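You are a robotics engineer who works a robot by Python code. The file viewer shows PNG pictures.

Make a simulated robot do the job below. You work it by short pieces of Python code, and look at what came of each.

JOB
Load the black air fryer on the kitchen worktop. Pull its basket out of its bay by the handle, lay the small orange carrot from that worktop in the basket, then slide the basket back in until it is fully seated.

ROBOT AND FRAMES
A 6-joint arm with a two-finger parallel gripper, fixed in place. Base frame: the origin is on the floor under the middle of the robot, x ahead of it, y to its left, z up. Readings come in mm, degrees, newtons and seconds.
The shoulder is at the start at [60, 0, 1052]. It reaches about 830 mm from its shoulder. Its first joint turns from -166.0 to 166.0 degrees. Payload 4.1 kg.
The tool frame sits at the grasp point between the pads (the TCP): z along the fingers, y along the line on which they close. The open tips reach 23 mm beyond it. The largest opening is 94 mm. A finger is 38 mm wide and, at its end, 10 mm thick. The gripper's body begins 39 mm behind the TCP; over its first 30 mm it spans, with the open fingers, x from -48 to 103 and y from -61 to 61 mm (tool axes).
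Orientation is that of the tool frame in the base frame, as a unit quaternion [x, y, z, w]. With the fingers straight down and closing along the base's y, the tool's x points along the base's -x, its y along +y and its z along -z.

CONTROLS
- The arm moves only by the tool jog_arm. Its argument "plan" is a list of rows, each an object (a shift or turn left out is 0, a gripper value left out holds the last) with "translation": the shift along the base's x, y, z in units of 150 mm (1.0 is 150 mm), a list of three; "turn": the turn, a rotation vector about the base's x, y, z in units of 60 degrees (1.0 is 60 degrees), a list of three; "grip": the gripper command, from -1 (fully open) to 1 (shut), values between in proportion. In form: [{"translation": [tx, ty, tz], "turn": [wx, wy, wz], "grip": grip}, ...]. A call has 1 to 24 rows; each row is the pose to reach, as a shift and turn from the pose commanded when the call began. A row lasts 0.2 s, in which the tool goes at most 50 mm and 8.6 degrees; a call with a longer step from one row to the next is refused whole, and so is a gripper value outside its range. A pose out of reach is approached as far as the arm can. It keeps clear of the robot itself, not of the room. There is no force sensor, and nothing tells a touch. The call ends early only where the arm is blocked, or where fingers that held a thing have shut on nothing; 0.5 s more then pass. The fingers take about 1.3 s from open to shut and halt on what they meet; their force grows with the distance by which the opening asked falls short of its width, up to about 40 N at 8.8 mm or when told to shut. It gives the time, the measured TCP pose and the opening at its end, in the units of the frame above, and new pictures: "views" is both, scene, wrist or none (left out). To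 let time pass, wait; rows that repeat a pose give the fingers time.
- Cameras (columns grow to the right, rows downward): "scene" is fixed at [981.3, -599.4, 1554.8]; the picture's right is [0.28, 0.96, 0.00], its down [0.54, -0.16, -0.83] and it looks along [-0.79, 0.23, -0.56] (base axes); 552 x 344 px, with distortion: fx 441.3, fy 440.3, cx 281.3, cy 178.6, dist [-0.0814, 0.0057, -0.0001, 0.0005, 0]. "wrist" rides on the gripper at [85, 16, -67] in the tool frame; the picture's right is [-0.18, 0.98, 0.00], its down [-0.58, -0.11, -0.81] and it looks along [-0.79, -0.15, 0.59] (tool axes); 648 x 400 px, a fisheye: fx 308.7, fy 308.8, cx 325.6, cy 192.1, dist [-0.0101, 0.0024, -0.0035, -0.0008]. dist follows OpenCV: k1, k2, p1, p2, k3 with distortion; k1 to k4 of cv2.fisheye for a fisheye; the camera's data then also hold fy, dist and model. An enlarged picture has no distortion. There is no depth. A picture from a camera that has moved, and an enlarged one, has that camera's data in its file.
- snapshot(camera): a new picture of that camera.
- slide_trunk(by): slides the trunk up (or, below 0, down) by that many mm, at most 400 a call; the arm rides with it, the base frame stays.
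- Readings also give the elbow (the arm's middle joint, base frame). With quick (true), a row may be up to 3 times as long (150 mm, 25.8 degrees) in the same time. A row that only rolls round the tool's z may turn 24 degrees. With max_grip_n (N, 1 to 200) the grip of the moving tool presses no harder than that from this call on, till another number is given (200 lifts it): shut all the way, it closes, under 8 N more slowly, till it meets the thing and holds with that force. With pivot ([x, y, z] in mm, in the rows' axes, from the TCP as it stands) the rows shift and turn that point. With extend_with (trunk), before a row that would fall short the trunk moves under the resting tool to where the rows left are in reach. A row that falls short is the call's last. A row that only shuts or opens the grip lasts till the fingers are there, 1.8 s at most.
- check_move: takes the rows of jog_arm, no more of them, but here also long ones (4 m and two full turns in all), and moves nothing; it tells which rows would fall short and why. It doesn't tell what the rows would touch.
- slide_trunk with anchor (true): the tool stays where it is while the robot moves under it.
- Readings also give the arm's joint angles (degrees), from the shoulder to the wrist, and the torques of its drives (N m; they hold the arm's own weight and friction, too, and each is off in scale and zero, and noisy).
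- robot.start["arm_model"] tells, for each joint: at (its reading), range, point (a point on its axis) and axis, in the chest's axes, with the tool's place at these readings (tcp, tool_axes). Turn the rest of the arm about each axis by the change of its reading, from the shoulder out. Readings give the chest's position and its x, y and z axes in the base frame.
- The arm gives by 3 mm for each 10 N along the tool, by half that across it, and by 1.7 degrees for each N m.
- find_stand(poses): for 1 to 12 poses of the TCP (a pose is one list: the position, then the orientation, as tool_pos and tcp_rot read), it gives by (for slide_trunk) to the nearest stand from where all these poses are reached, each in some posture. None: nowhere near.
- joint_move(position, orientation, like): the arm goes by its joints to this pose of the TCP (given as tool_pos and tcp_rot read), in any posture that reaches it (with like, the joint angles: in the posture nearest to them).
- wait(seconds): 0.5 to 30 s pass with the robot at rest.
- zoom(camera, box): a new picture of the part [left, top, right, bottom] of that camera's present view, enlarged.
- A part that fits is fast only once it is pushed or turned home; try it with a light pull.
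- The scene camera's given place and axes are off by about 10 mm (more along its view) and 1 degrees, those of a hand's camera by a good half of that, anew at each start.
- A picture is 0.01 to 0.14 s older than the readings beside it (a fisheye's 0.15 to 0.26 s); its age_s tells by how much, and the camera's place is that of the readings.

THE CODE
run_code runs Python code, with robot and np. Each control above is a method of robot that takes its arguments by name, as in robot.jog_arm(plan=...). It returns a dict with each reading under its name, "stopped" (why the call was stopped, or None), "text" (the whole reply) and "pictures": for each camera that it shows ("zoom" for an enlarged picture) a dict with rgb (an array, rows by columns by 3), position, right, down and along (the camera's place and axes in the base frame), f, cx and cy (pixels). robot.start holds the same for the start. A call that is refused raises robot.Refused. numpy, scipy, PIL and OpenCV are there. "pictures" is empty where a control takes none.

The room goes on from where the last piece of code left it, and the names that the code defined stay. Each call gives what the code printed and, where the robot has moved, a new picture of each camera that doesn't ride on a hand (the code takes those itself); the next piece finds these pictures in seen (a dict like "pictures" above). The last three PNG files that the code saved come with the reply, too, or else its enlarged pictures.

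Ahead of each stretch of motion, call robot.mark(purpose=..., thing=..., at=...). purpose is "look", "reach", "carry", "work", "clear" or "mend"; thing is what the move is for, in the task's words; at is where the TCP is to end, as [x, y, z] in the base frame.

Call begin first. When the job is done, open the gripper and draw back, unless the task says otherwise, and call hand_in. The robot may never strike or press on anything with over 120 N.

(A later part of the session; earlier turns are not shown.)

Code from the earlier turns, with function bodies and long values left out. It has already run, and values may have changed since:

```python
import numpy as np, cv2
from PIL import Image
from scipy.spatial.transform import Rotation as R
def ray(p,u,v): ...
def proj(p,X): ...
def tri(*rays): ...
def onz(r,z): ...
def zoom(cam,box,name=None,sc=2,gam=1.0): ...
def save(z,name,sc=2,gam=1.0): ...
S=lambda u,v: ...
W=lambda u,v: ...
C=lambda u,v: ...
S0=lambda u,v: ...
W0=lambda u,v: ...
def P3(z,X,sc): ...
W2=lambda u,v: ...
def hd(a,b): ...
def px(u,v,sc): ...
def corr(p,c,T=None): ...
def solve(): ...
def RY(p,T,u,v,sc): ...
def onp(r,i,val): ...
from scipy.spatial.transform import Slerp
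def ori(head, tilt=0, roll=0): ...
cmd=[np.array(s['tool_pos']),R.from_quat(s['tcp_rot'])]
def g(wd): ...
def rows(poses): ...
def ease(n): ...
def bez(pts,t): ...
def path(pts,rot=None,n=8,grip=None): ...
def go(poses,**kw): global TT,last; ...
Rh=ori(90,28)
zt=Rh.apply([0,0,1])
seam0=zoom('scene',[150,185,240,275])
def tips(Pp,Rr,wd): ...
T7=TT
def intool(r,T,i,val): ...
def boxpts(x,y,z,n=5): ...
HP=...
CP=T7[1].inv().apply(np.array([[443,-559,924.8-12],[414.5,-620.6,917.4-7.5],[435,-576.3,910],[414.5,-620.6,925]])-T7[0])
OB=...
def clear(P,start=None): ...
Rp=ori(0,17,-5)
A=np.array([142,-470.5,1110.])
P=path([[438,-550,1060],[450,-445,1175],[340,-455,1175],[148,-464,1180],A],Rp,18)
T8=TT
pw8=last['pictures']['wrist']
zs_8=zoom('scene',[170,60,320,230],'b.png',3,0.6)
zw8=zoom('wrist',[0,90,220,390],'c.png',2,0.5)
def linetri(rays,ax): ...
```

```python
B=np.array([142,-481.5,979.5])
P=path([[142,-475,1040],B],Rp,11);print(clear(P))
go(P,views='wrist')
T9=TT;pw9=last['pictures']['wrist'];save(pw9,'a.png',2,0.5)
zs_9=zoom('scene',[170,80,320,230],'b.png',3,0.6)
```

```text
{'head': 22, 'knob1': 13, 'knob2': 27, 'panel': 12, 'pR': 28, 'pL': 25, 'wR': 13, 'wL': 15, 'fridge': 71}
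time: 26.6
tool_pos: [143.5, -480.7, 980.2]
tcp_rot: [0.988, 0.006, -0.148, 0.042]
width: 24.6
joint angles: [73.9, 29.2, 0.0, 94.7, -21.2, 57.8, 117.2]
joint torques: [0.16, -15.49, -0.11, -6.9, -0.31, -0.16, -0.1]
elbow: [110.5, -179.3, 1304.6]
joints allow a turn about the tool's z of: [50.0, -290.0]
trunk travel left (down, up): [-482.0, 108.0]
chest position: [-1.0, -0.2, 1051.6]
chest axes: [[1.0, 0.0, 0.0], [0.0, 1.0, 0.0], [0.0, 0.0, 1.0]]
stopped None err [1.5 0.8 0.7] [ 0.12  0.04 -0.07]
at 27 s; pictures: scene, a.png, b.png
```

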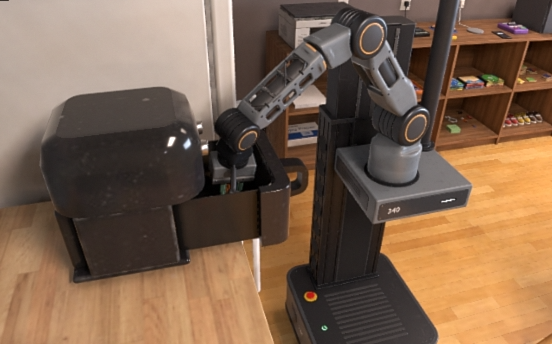

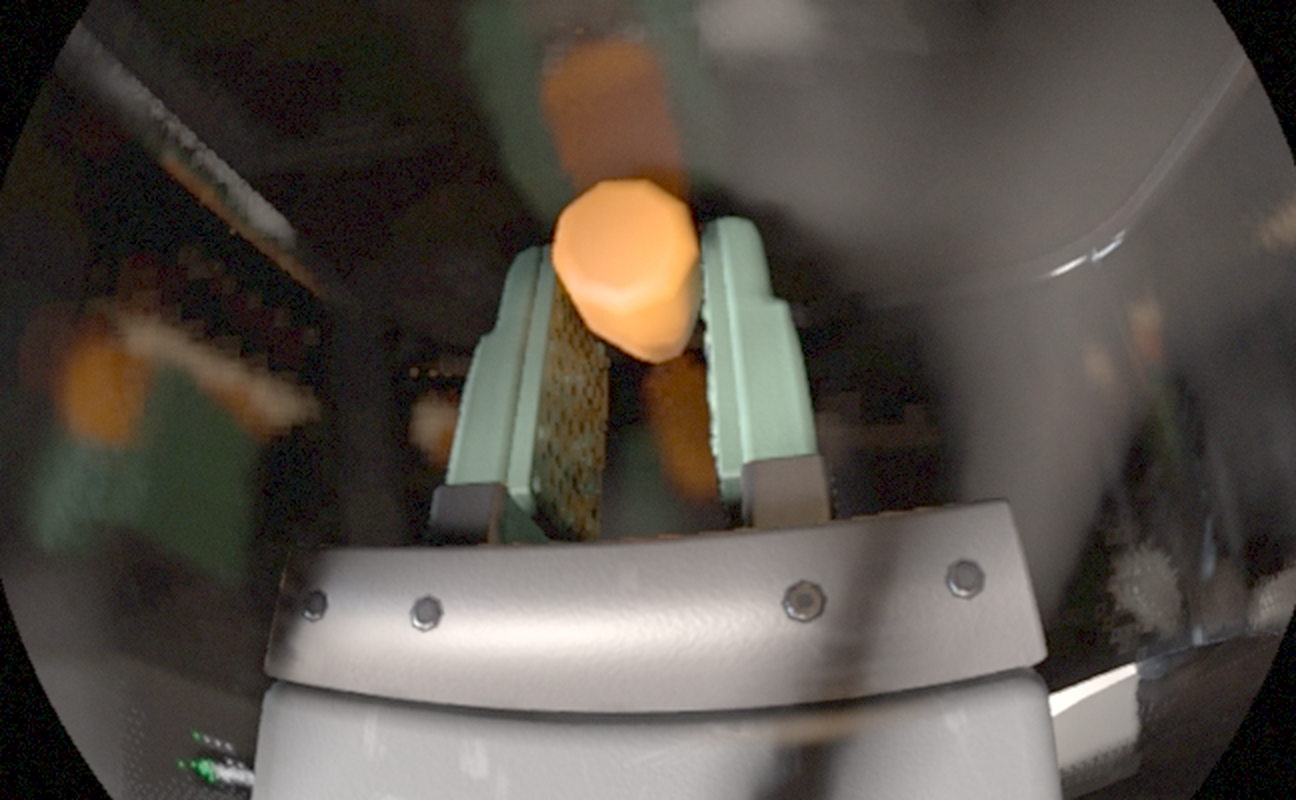

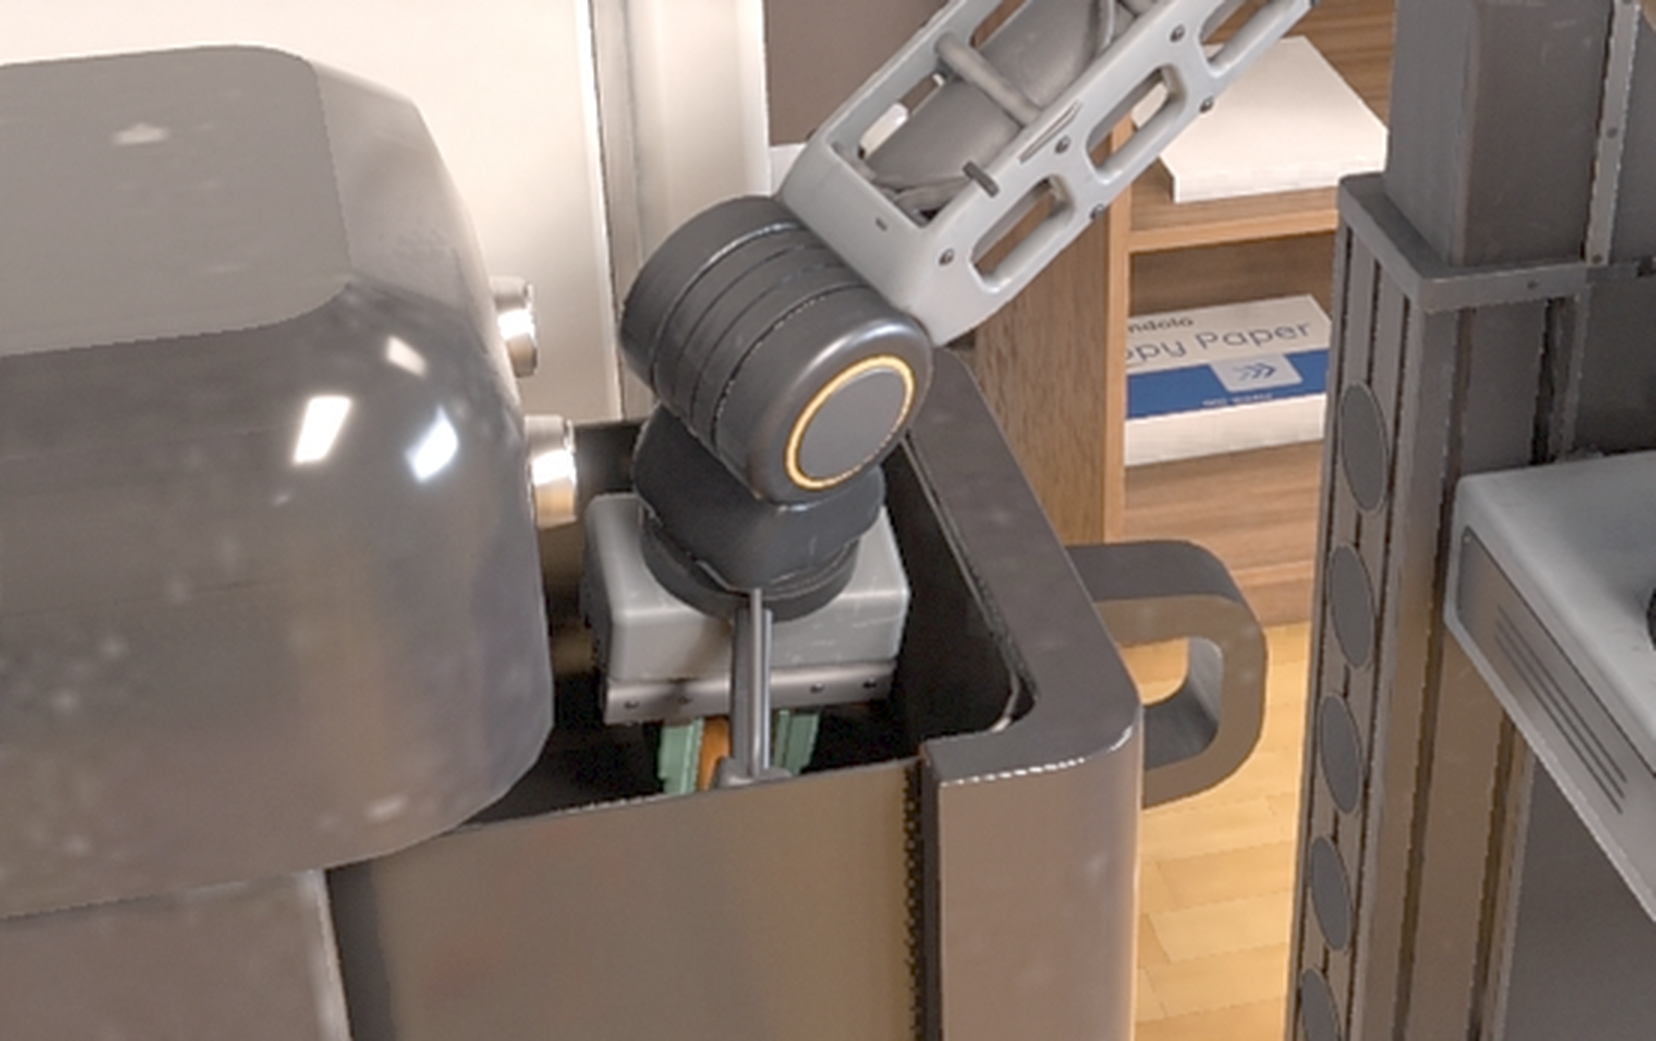

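```python
a_=onp(RY(pw9,T9,627,320,2),0,170);b_=onp(RY(pw9,T9,597,38,2),0,170);c_=onp(RY(pw9,T9,622,180,2),0,170)
print(a_,b_,c_,'floor',(a_[2]+b_[2])/2,'carrot pts',(T9[0]+T9[1].apply(CP)).round(1))
print(tri(RY(pw9,T9,1095,257,2),RY(zw8,T8,848,400,2)))
```

```text
[ 170.  -482.   977.8] [ 170.  -483.2  912. ] [ 170.  -484.2  952. ] floor 944.9 carrot pts [[ 171.5 -483.7  952.7]
 [ 104.2 -483.2  942.9]
 [ 152.8 -483.6  948. ]
 [ 102.7 -483.2  957.9]]
(array([  98.4, -619.3,  946.2]), [0.6, 0.6])
at 27 s; pictures: none, as the robot has not moved
```

```python
A2=np.array([143,-470,1115.])
robot.mark(purpose='clear',thing='carrot',at=A2.tolist())
P=[(B,Rp,g(46))]+path([[142,-475,1040],A2],Rp,8);print(clear(P))
go(P,views='wrist')
T10=TT;pw10=last['pictures']['wrist'];save(pw10,'a.png',2,0.5)
zs_10=zoom('scene',[170,80,320,230],'b.png',3,0.6)
zw10=zoom('wrist',[0,90,220,390],'c.png',2,0.5)
```

```text
{'head': 22, 'knob1': 13, 'knob2': 27, 'panel': 12, 'pR': 28, 'pL': 25, 'wR': 13, 'wL': 15, 'fridge': 71}
time: 29.5
tool_pos: [143.8, -469.8, 1114.0]
tcp_rot: [0.988, 0.006, -0.148, 0.042]
width: 45.8
joint angles: [73.4, 19.5, 0.0, 85.3, -18.4, 76.0, 110.6]
joint torques: [0.03, -13.63, -0.23, -7.72, -0.44, -0.21, -0.02]
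elbow: [102.2, -132.1, 1333.8]
joints allow a turn about the tool's z of: [60.0, -280.0]
trunk travel left (down, up): [-482.0, 108.0]
chest position: [-1.0, -0.2, 1051.6]
chest axes: [[1.0, 0.0, 0.0], [0.0, 1.0, 0.0001], [0.0, -0.0001, 1.0]]
stopped None err [ 0.8  0.2 -1. ] [ 0.12  0.04 -0.07]
at 29 s; pictures: scene, a.png, b.png, c.png
```

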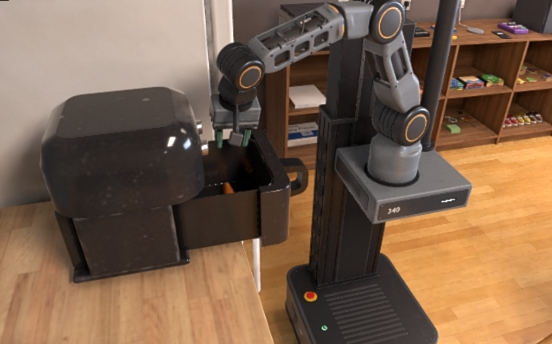

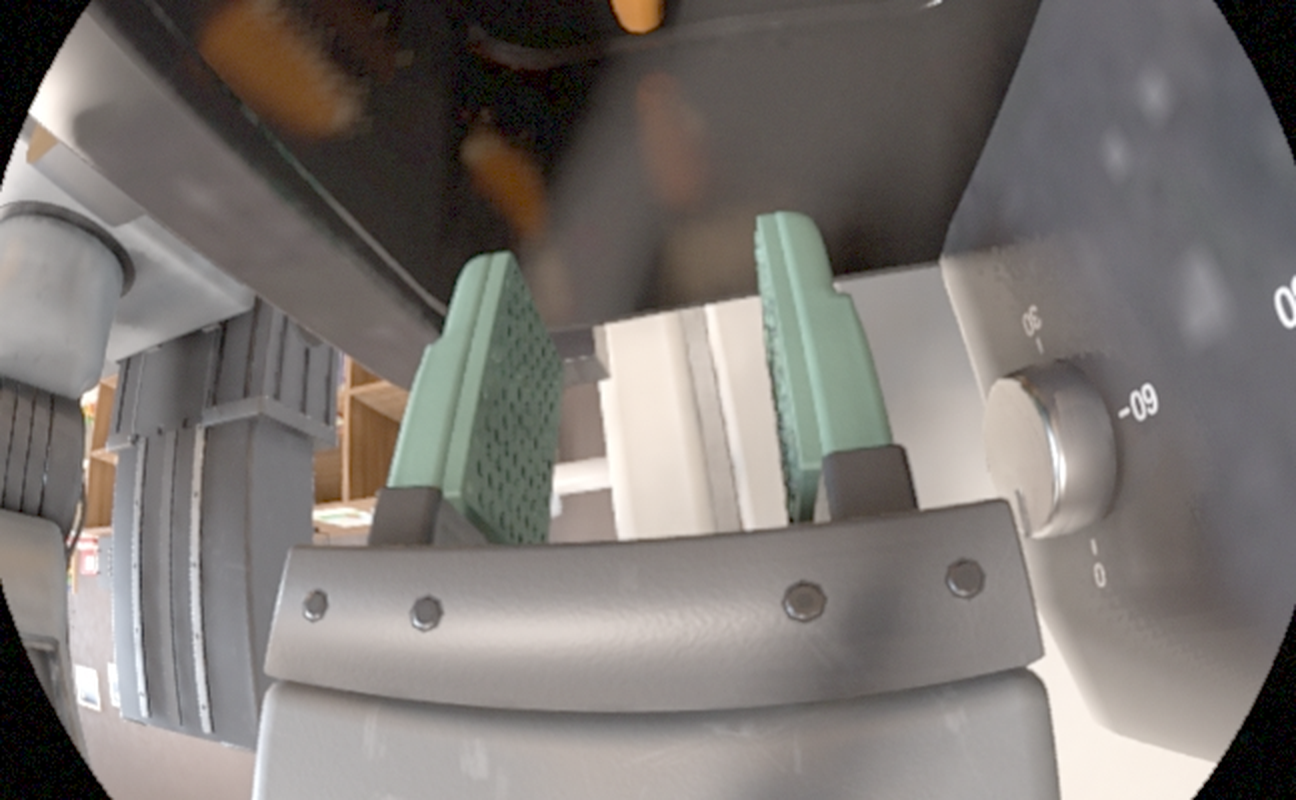

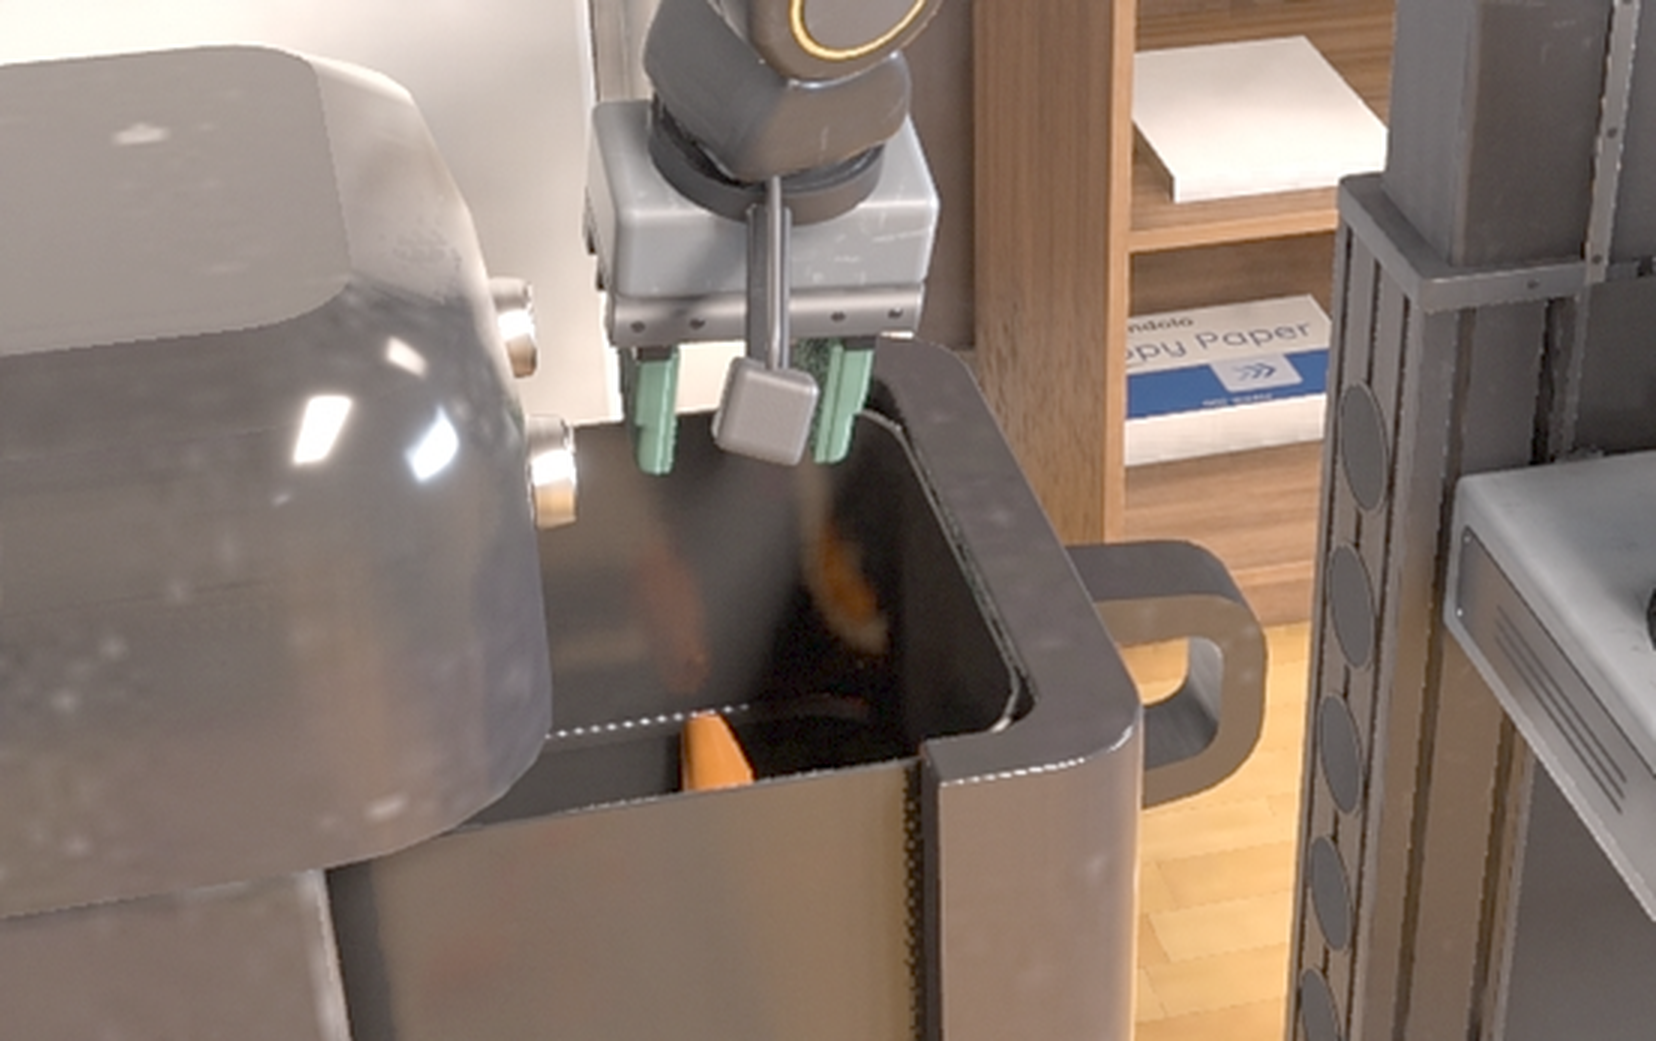

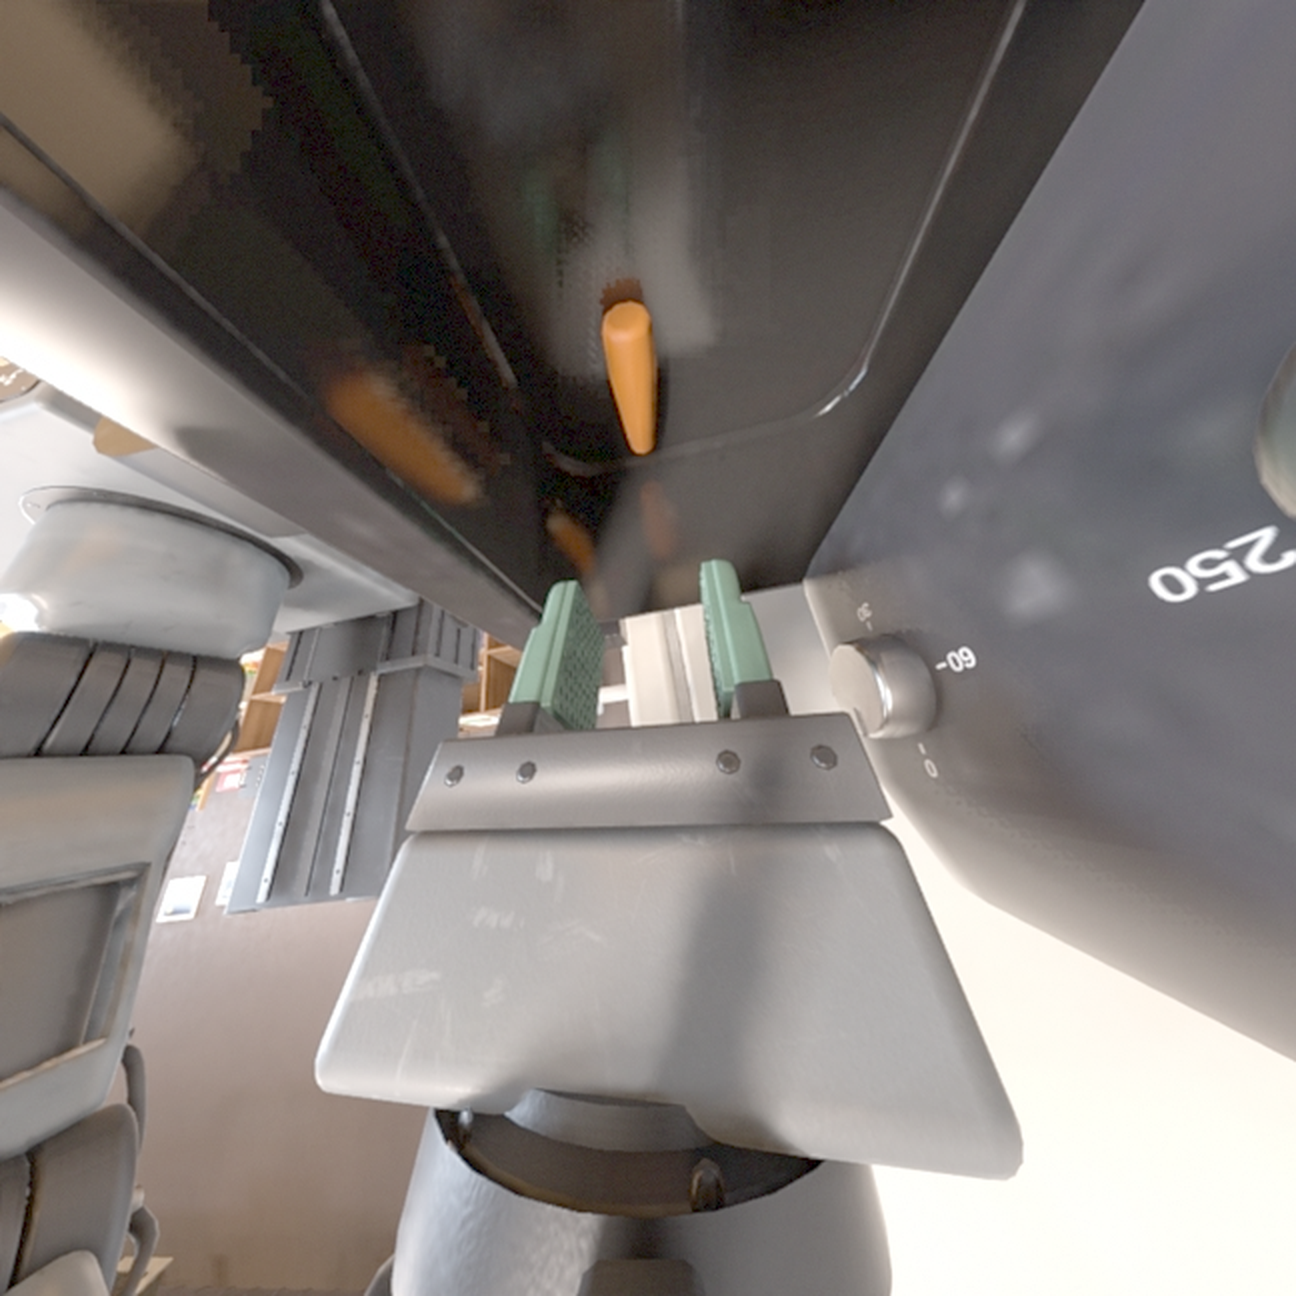

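```python
G2=np.array([190.2,-321,1016.3]);CP=np.zeros((1,3))
pts=[cmd[0].copy(),[155,-430,1150],[190,-330,1160],G2-zt*125,G2-zt*60,G2]
sl=Slerp([0,1],R.concatenate([cmd[1],Rh]))
er=np.r_[ease(14),np.ones(5)]
P=[(bez(pts,t),sl(min(1,r_)),g(66)) for t,r_ in zip(ease(19),er)]
print(np.c_[np.array([q[0] for q in P]).round(0),er.round(2)])
OB['handle']=((172,209),(-380,-309),(965,1054))
cl=clear(P);print(cl)
ck=robot.check_move(plan=rows(P))['text'];print(ck)
```

```text
[[ 1.440e+02 -4.650e+02  1.119e+03  3.000e-02]
 [ 1.480e+02 -4.540e+02  1.126e+03  1.000e-01]
 [ 1.530e+02 -4.370e+02  1.133e+03  1.800e-01]
 [ 1.590e+02 -4.180e+02  1.138e+03  2.600e-01]
 [ 1.640e+02 -3.990e+02  1.141e+03  3.400e-01]
 [ 1.690e+02 -3.800e+02  1.142e+03  4.200e-01]
 [ 1.740e+02 -3.610e+02  1.140e+03  5.000e-01]
 [ 1.780e+02 -3.440e+02  1.137e+03  5.800e-01]
 [ 1.820e+02 -3.290e+02  1.131e+03  6.600e-01]
 [ 1.840e+02 -3.170e+02  1.124e+03  7.400e-01]
 [ 1.870e+02 -3.070e+02  1.115e+03  8.200e-01]
 [ 1.880e+02 -3.010e+02  1.104e+03  9.000e-01]
 [ 1.890e+02 -2.970e+02  1.092e+03  9.700e-01]
 [ 1.900e+02 -2.970e+02  1.079e+03  1.000e+00]
 [ 1.900e+02 -3.000e+02  1.065e+03  1.000e+00]
 [ 1.900e+02 -3.050e+02  1.050e+03  1.000e+00]
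 [ 1.900e+02 -3.110e+02  1.035e+03  1.000e+00]
 [ 1.900e+02 -3.180e+02  1.022e+03  1.000e+00]
 [ 1.900e+02 -3.210e+02  1.016e+03  1.000e+00]]
{'head': 30, 'knob1': 17, 'knob2': 36, 'panel': 21, 'pR': 64, 'pL': 38, 'wR': 68, 'wL': 42, 'fridge': 80, 'handle': 0}
every row is in reach
at 29 s; pictures: scene
```

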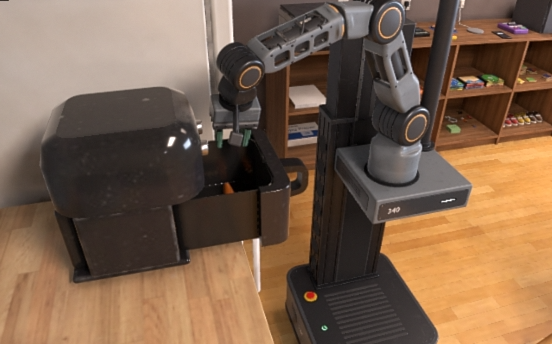

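```python
robot.mark(purpose='reach',thing='basket handle',at=G2.tolist())
go(P+[(G2,Rh,1.0)],views='wrist',max_grip_n=200)
T11=TT;pw11=last['pictures']['wrist'];save(pw11,'a.png',2,0.6)
if last['stopped'] is None and abs(last['width']-36)<2:
    E=np.array([190.5,G2[1]-164.7-4,1016.2])
    robot.mark(purpose='work',thing='basket',at=E.tolist())
    v=np.array([4,8,12,14,14,14,14,14,14,14,13,11,9,6,4,2.5,1.5]);tt=np.cumsum(v)/v.sum()
    go([(G2+(E-G2)*t,Rh) for t in tt],views='wrist')
    T12=TT;print('travel',(T12[0]-T11[0]).round(1))
    save(last['pictures']['wrist'],'a.png',2,0.6)
    seam1=zoom('scene',[150,185,240,275])
    a=(255*(np.vstack([seam0['rgb'],seam1['rgb']])/255.)**.55).astype(np.uint8)
    Image.fromarray(a).resize((1104,1388),Image.LANCZOS).save('b.png')
```

```text
time: 34.8
tool_pos: [189.7, -320.6, 1016.4]
tcp_rot: [0.686, 0.687, -0.17, 0.171]
width: 36.2
joint angles: [61.2, -8.0, 0.0, 139.0, -29.5, 27.3, 52.6]
joint torques: [-0.39, -6.85, -0.09, -7.05, -0.29, -0.78, 0.06]
elbow: [56.9, 6.6, 1363.0]
joints allow a turn about the tool's z of: [120.0, -220.0]
trunk travel left (down, up): [-482.0, 108.0]
chest position: [-1.2, -0.1, 1051.6]
chest axes: [[1.0, -0.0001, 0.0002], [0.0001, 1.0, 0.0], [-0.0002, 0.0, 1.0]]
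stopped None err [-0.5  0.4  0.1] [ 0.1  -0.06  0.1 ]
time: 38.4
tool_pos: [190.0, -485.6, 1015.4]
tcp_rot: [0.687, 0.687, -0.168, 0.168]
width: 36.0
joint angles: [72.2, 17.8, 0.0, 107.5, -16.8, 29.4, 30.6]
joint torques: [0.0, -14.32, -0.13, -10.49, -0.63, -1.77, 0.12]
elbow: [100.8, -123.6, 1340.5]
joints allow a turn about the tool's z of: [140.0, -200.0]
trunk travel left (down, up): [-482.0, 108.0]
chest position: [-1.1, 0.4, 1051.6]
chest axes: [[1.0, 0.0, 0.0001], [0.0, 1.0, -0.0006], [-0.0001, 0.0006, 1.0]]
stopped None err [-0.5  4.1 -0.8] [ 0.52  0.   -0.  ]
travel [   0.3 -165.    -1. ]
at 38 s; pictures: scene, a.png, b.png
```

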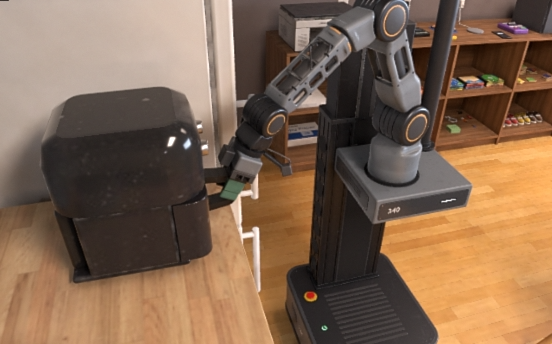

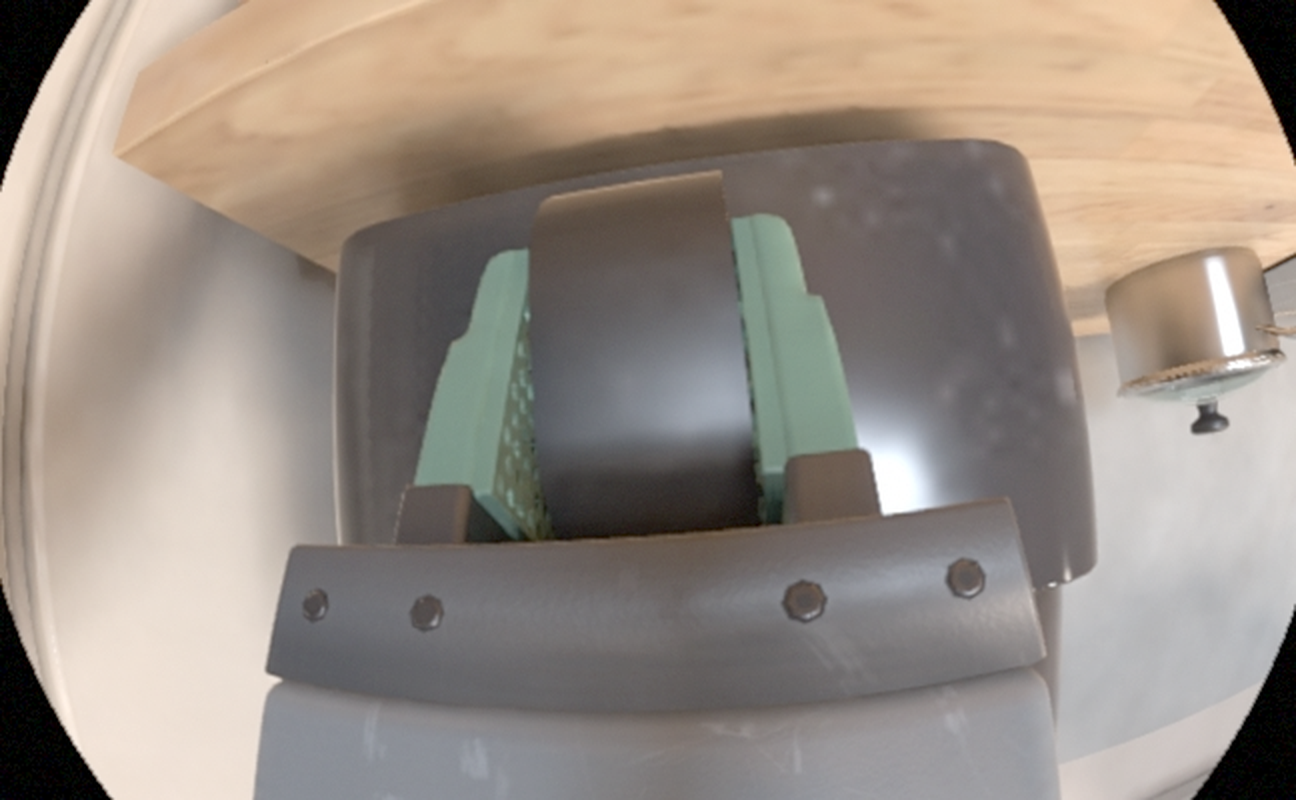

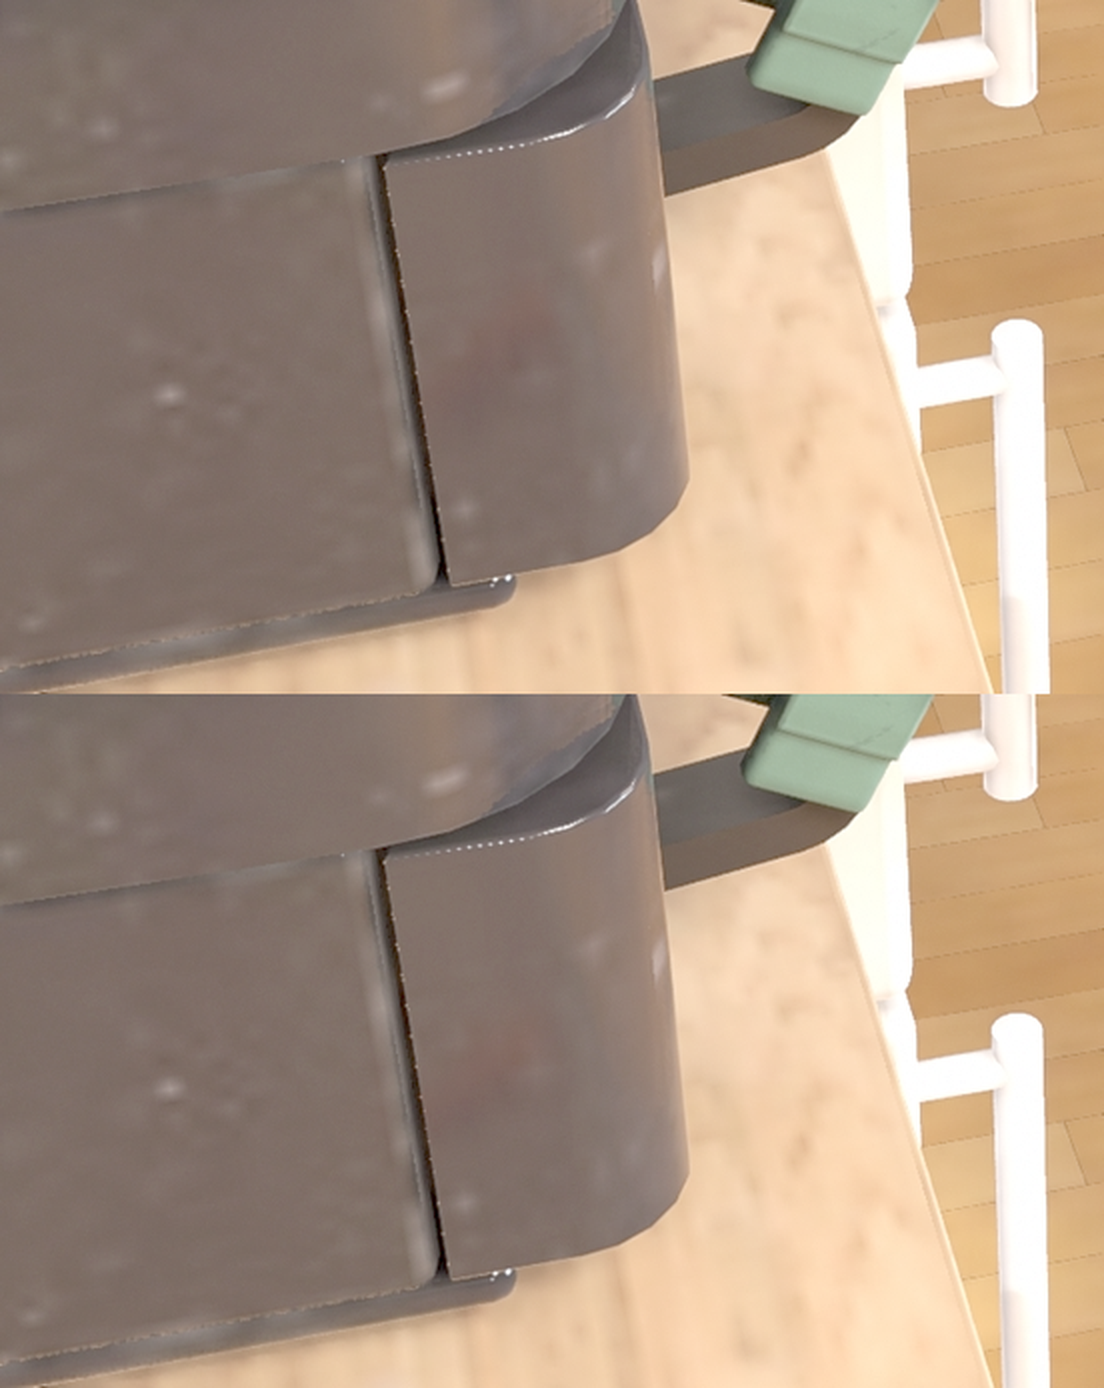

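```python
F=cmd[0]-zt*140+np.array([0,30,0])
robot.mark(purpose='clear',thing='basket handle',at=F.tolist())
go([(cmd[0].copy(),Rh,g(60))]+path([cmd[0]-zt*80,F],Rh,8,-1.0),views='wrist')
save(last['pictures']['wrist'],'a.png',2,0.6)
seam2=zoom('scene',[150,185,240,275])
a=(255*(np.vstack([seam0['rgb'],seam2['rgb']])/255.)**.55).astype(np.uint8)
Image.fromarray(a).resize((1104,1388),Image.LANCZOS).save('b.png')
```

```text
time: 41.0
tool_pos: [190.0, -393.2, 1138.9]
tcp_rot: [0.686, 0.686, -0.172, 0.171]
width: 94.2
joint angles: [67.1, -5.8, 0.0, 113.8, -14.6, 46.8, 30.5]
joint torques: [-0.05, -7.78, -0.13, -8.64, -0.15, -0.55, -0.06]
elbow: [60.2, -2.8, 1364.5]
joints allow a turn about the tool's z of: [140.0, -200.0]
trunk travel left (down, up): [-482.0, 108.0]
chest position: [-1.1, -0.0, 1051.6]
chest axes: [[1.0, 0.0, 0.0], [0.0, 1.0, -0.0001], [0.0, 0.0001, 1.0]]
stopped None err [-0.5  0.8 -0.9] [-0.07  0.08 -0.02]
at 41 s; pictures: scene, a.png, b.png
```

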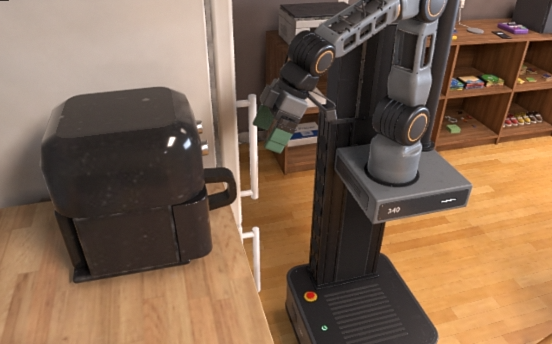

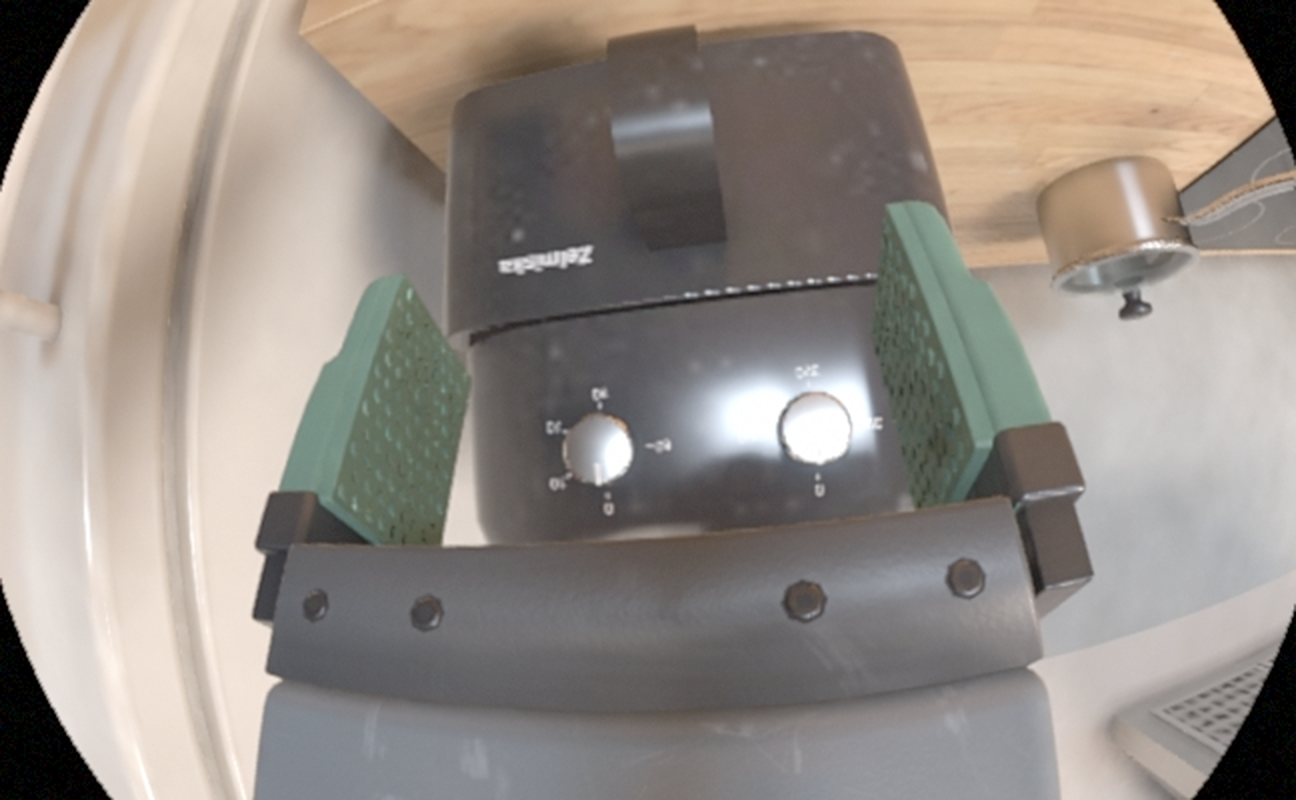

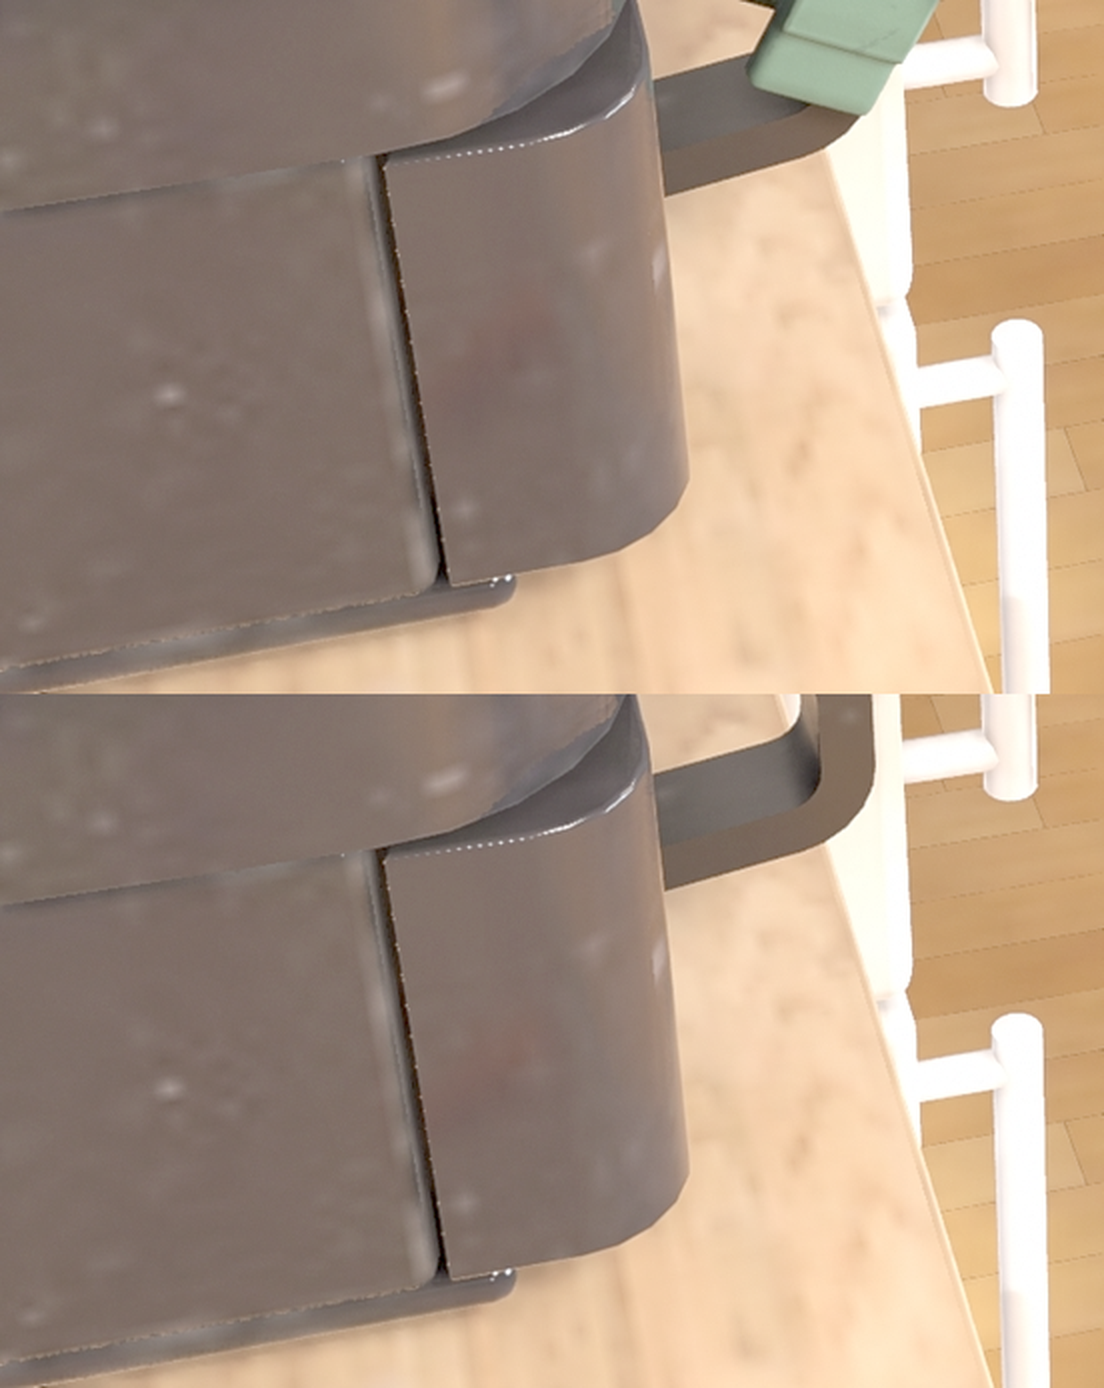

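Request:
hand_in()

```text
Handed in.
```

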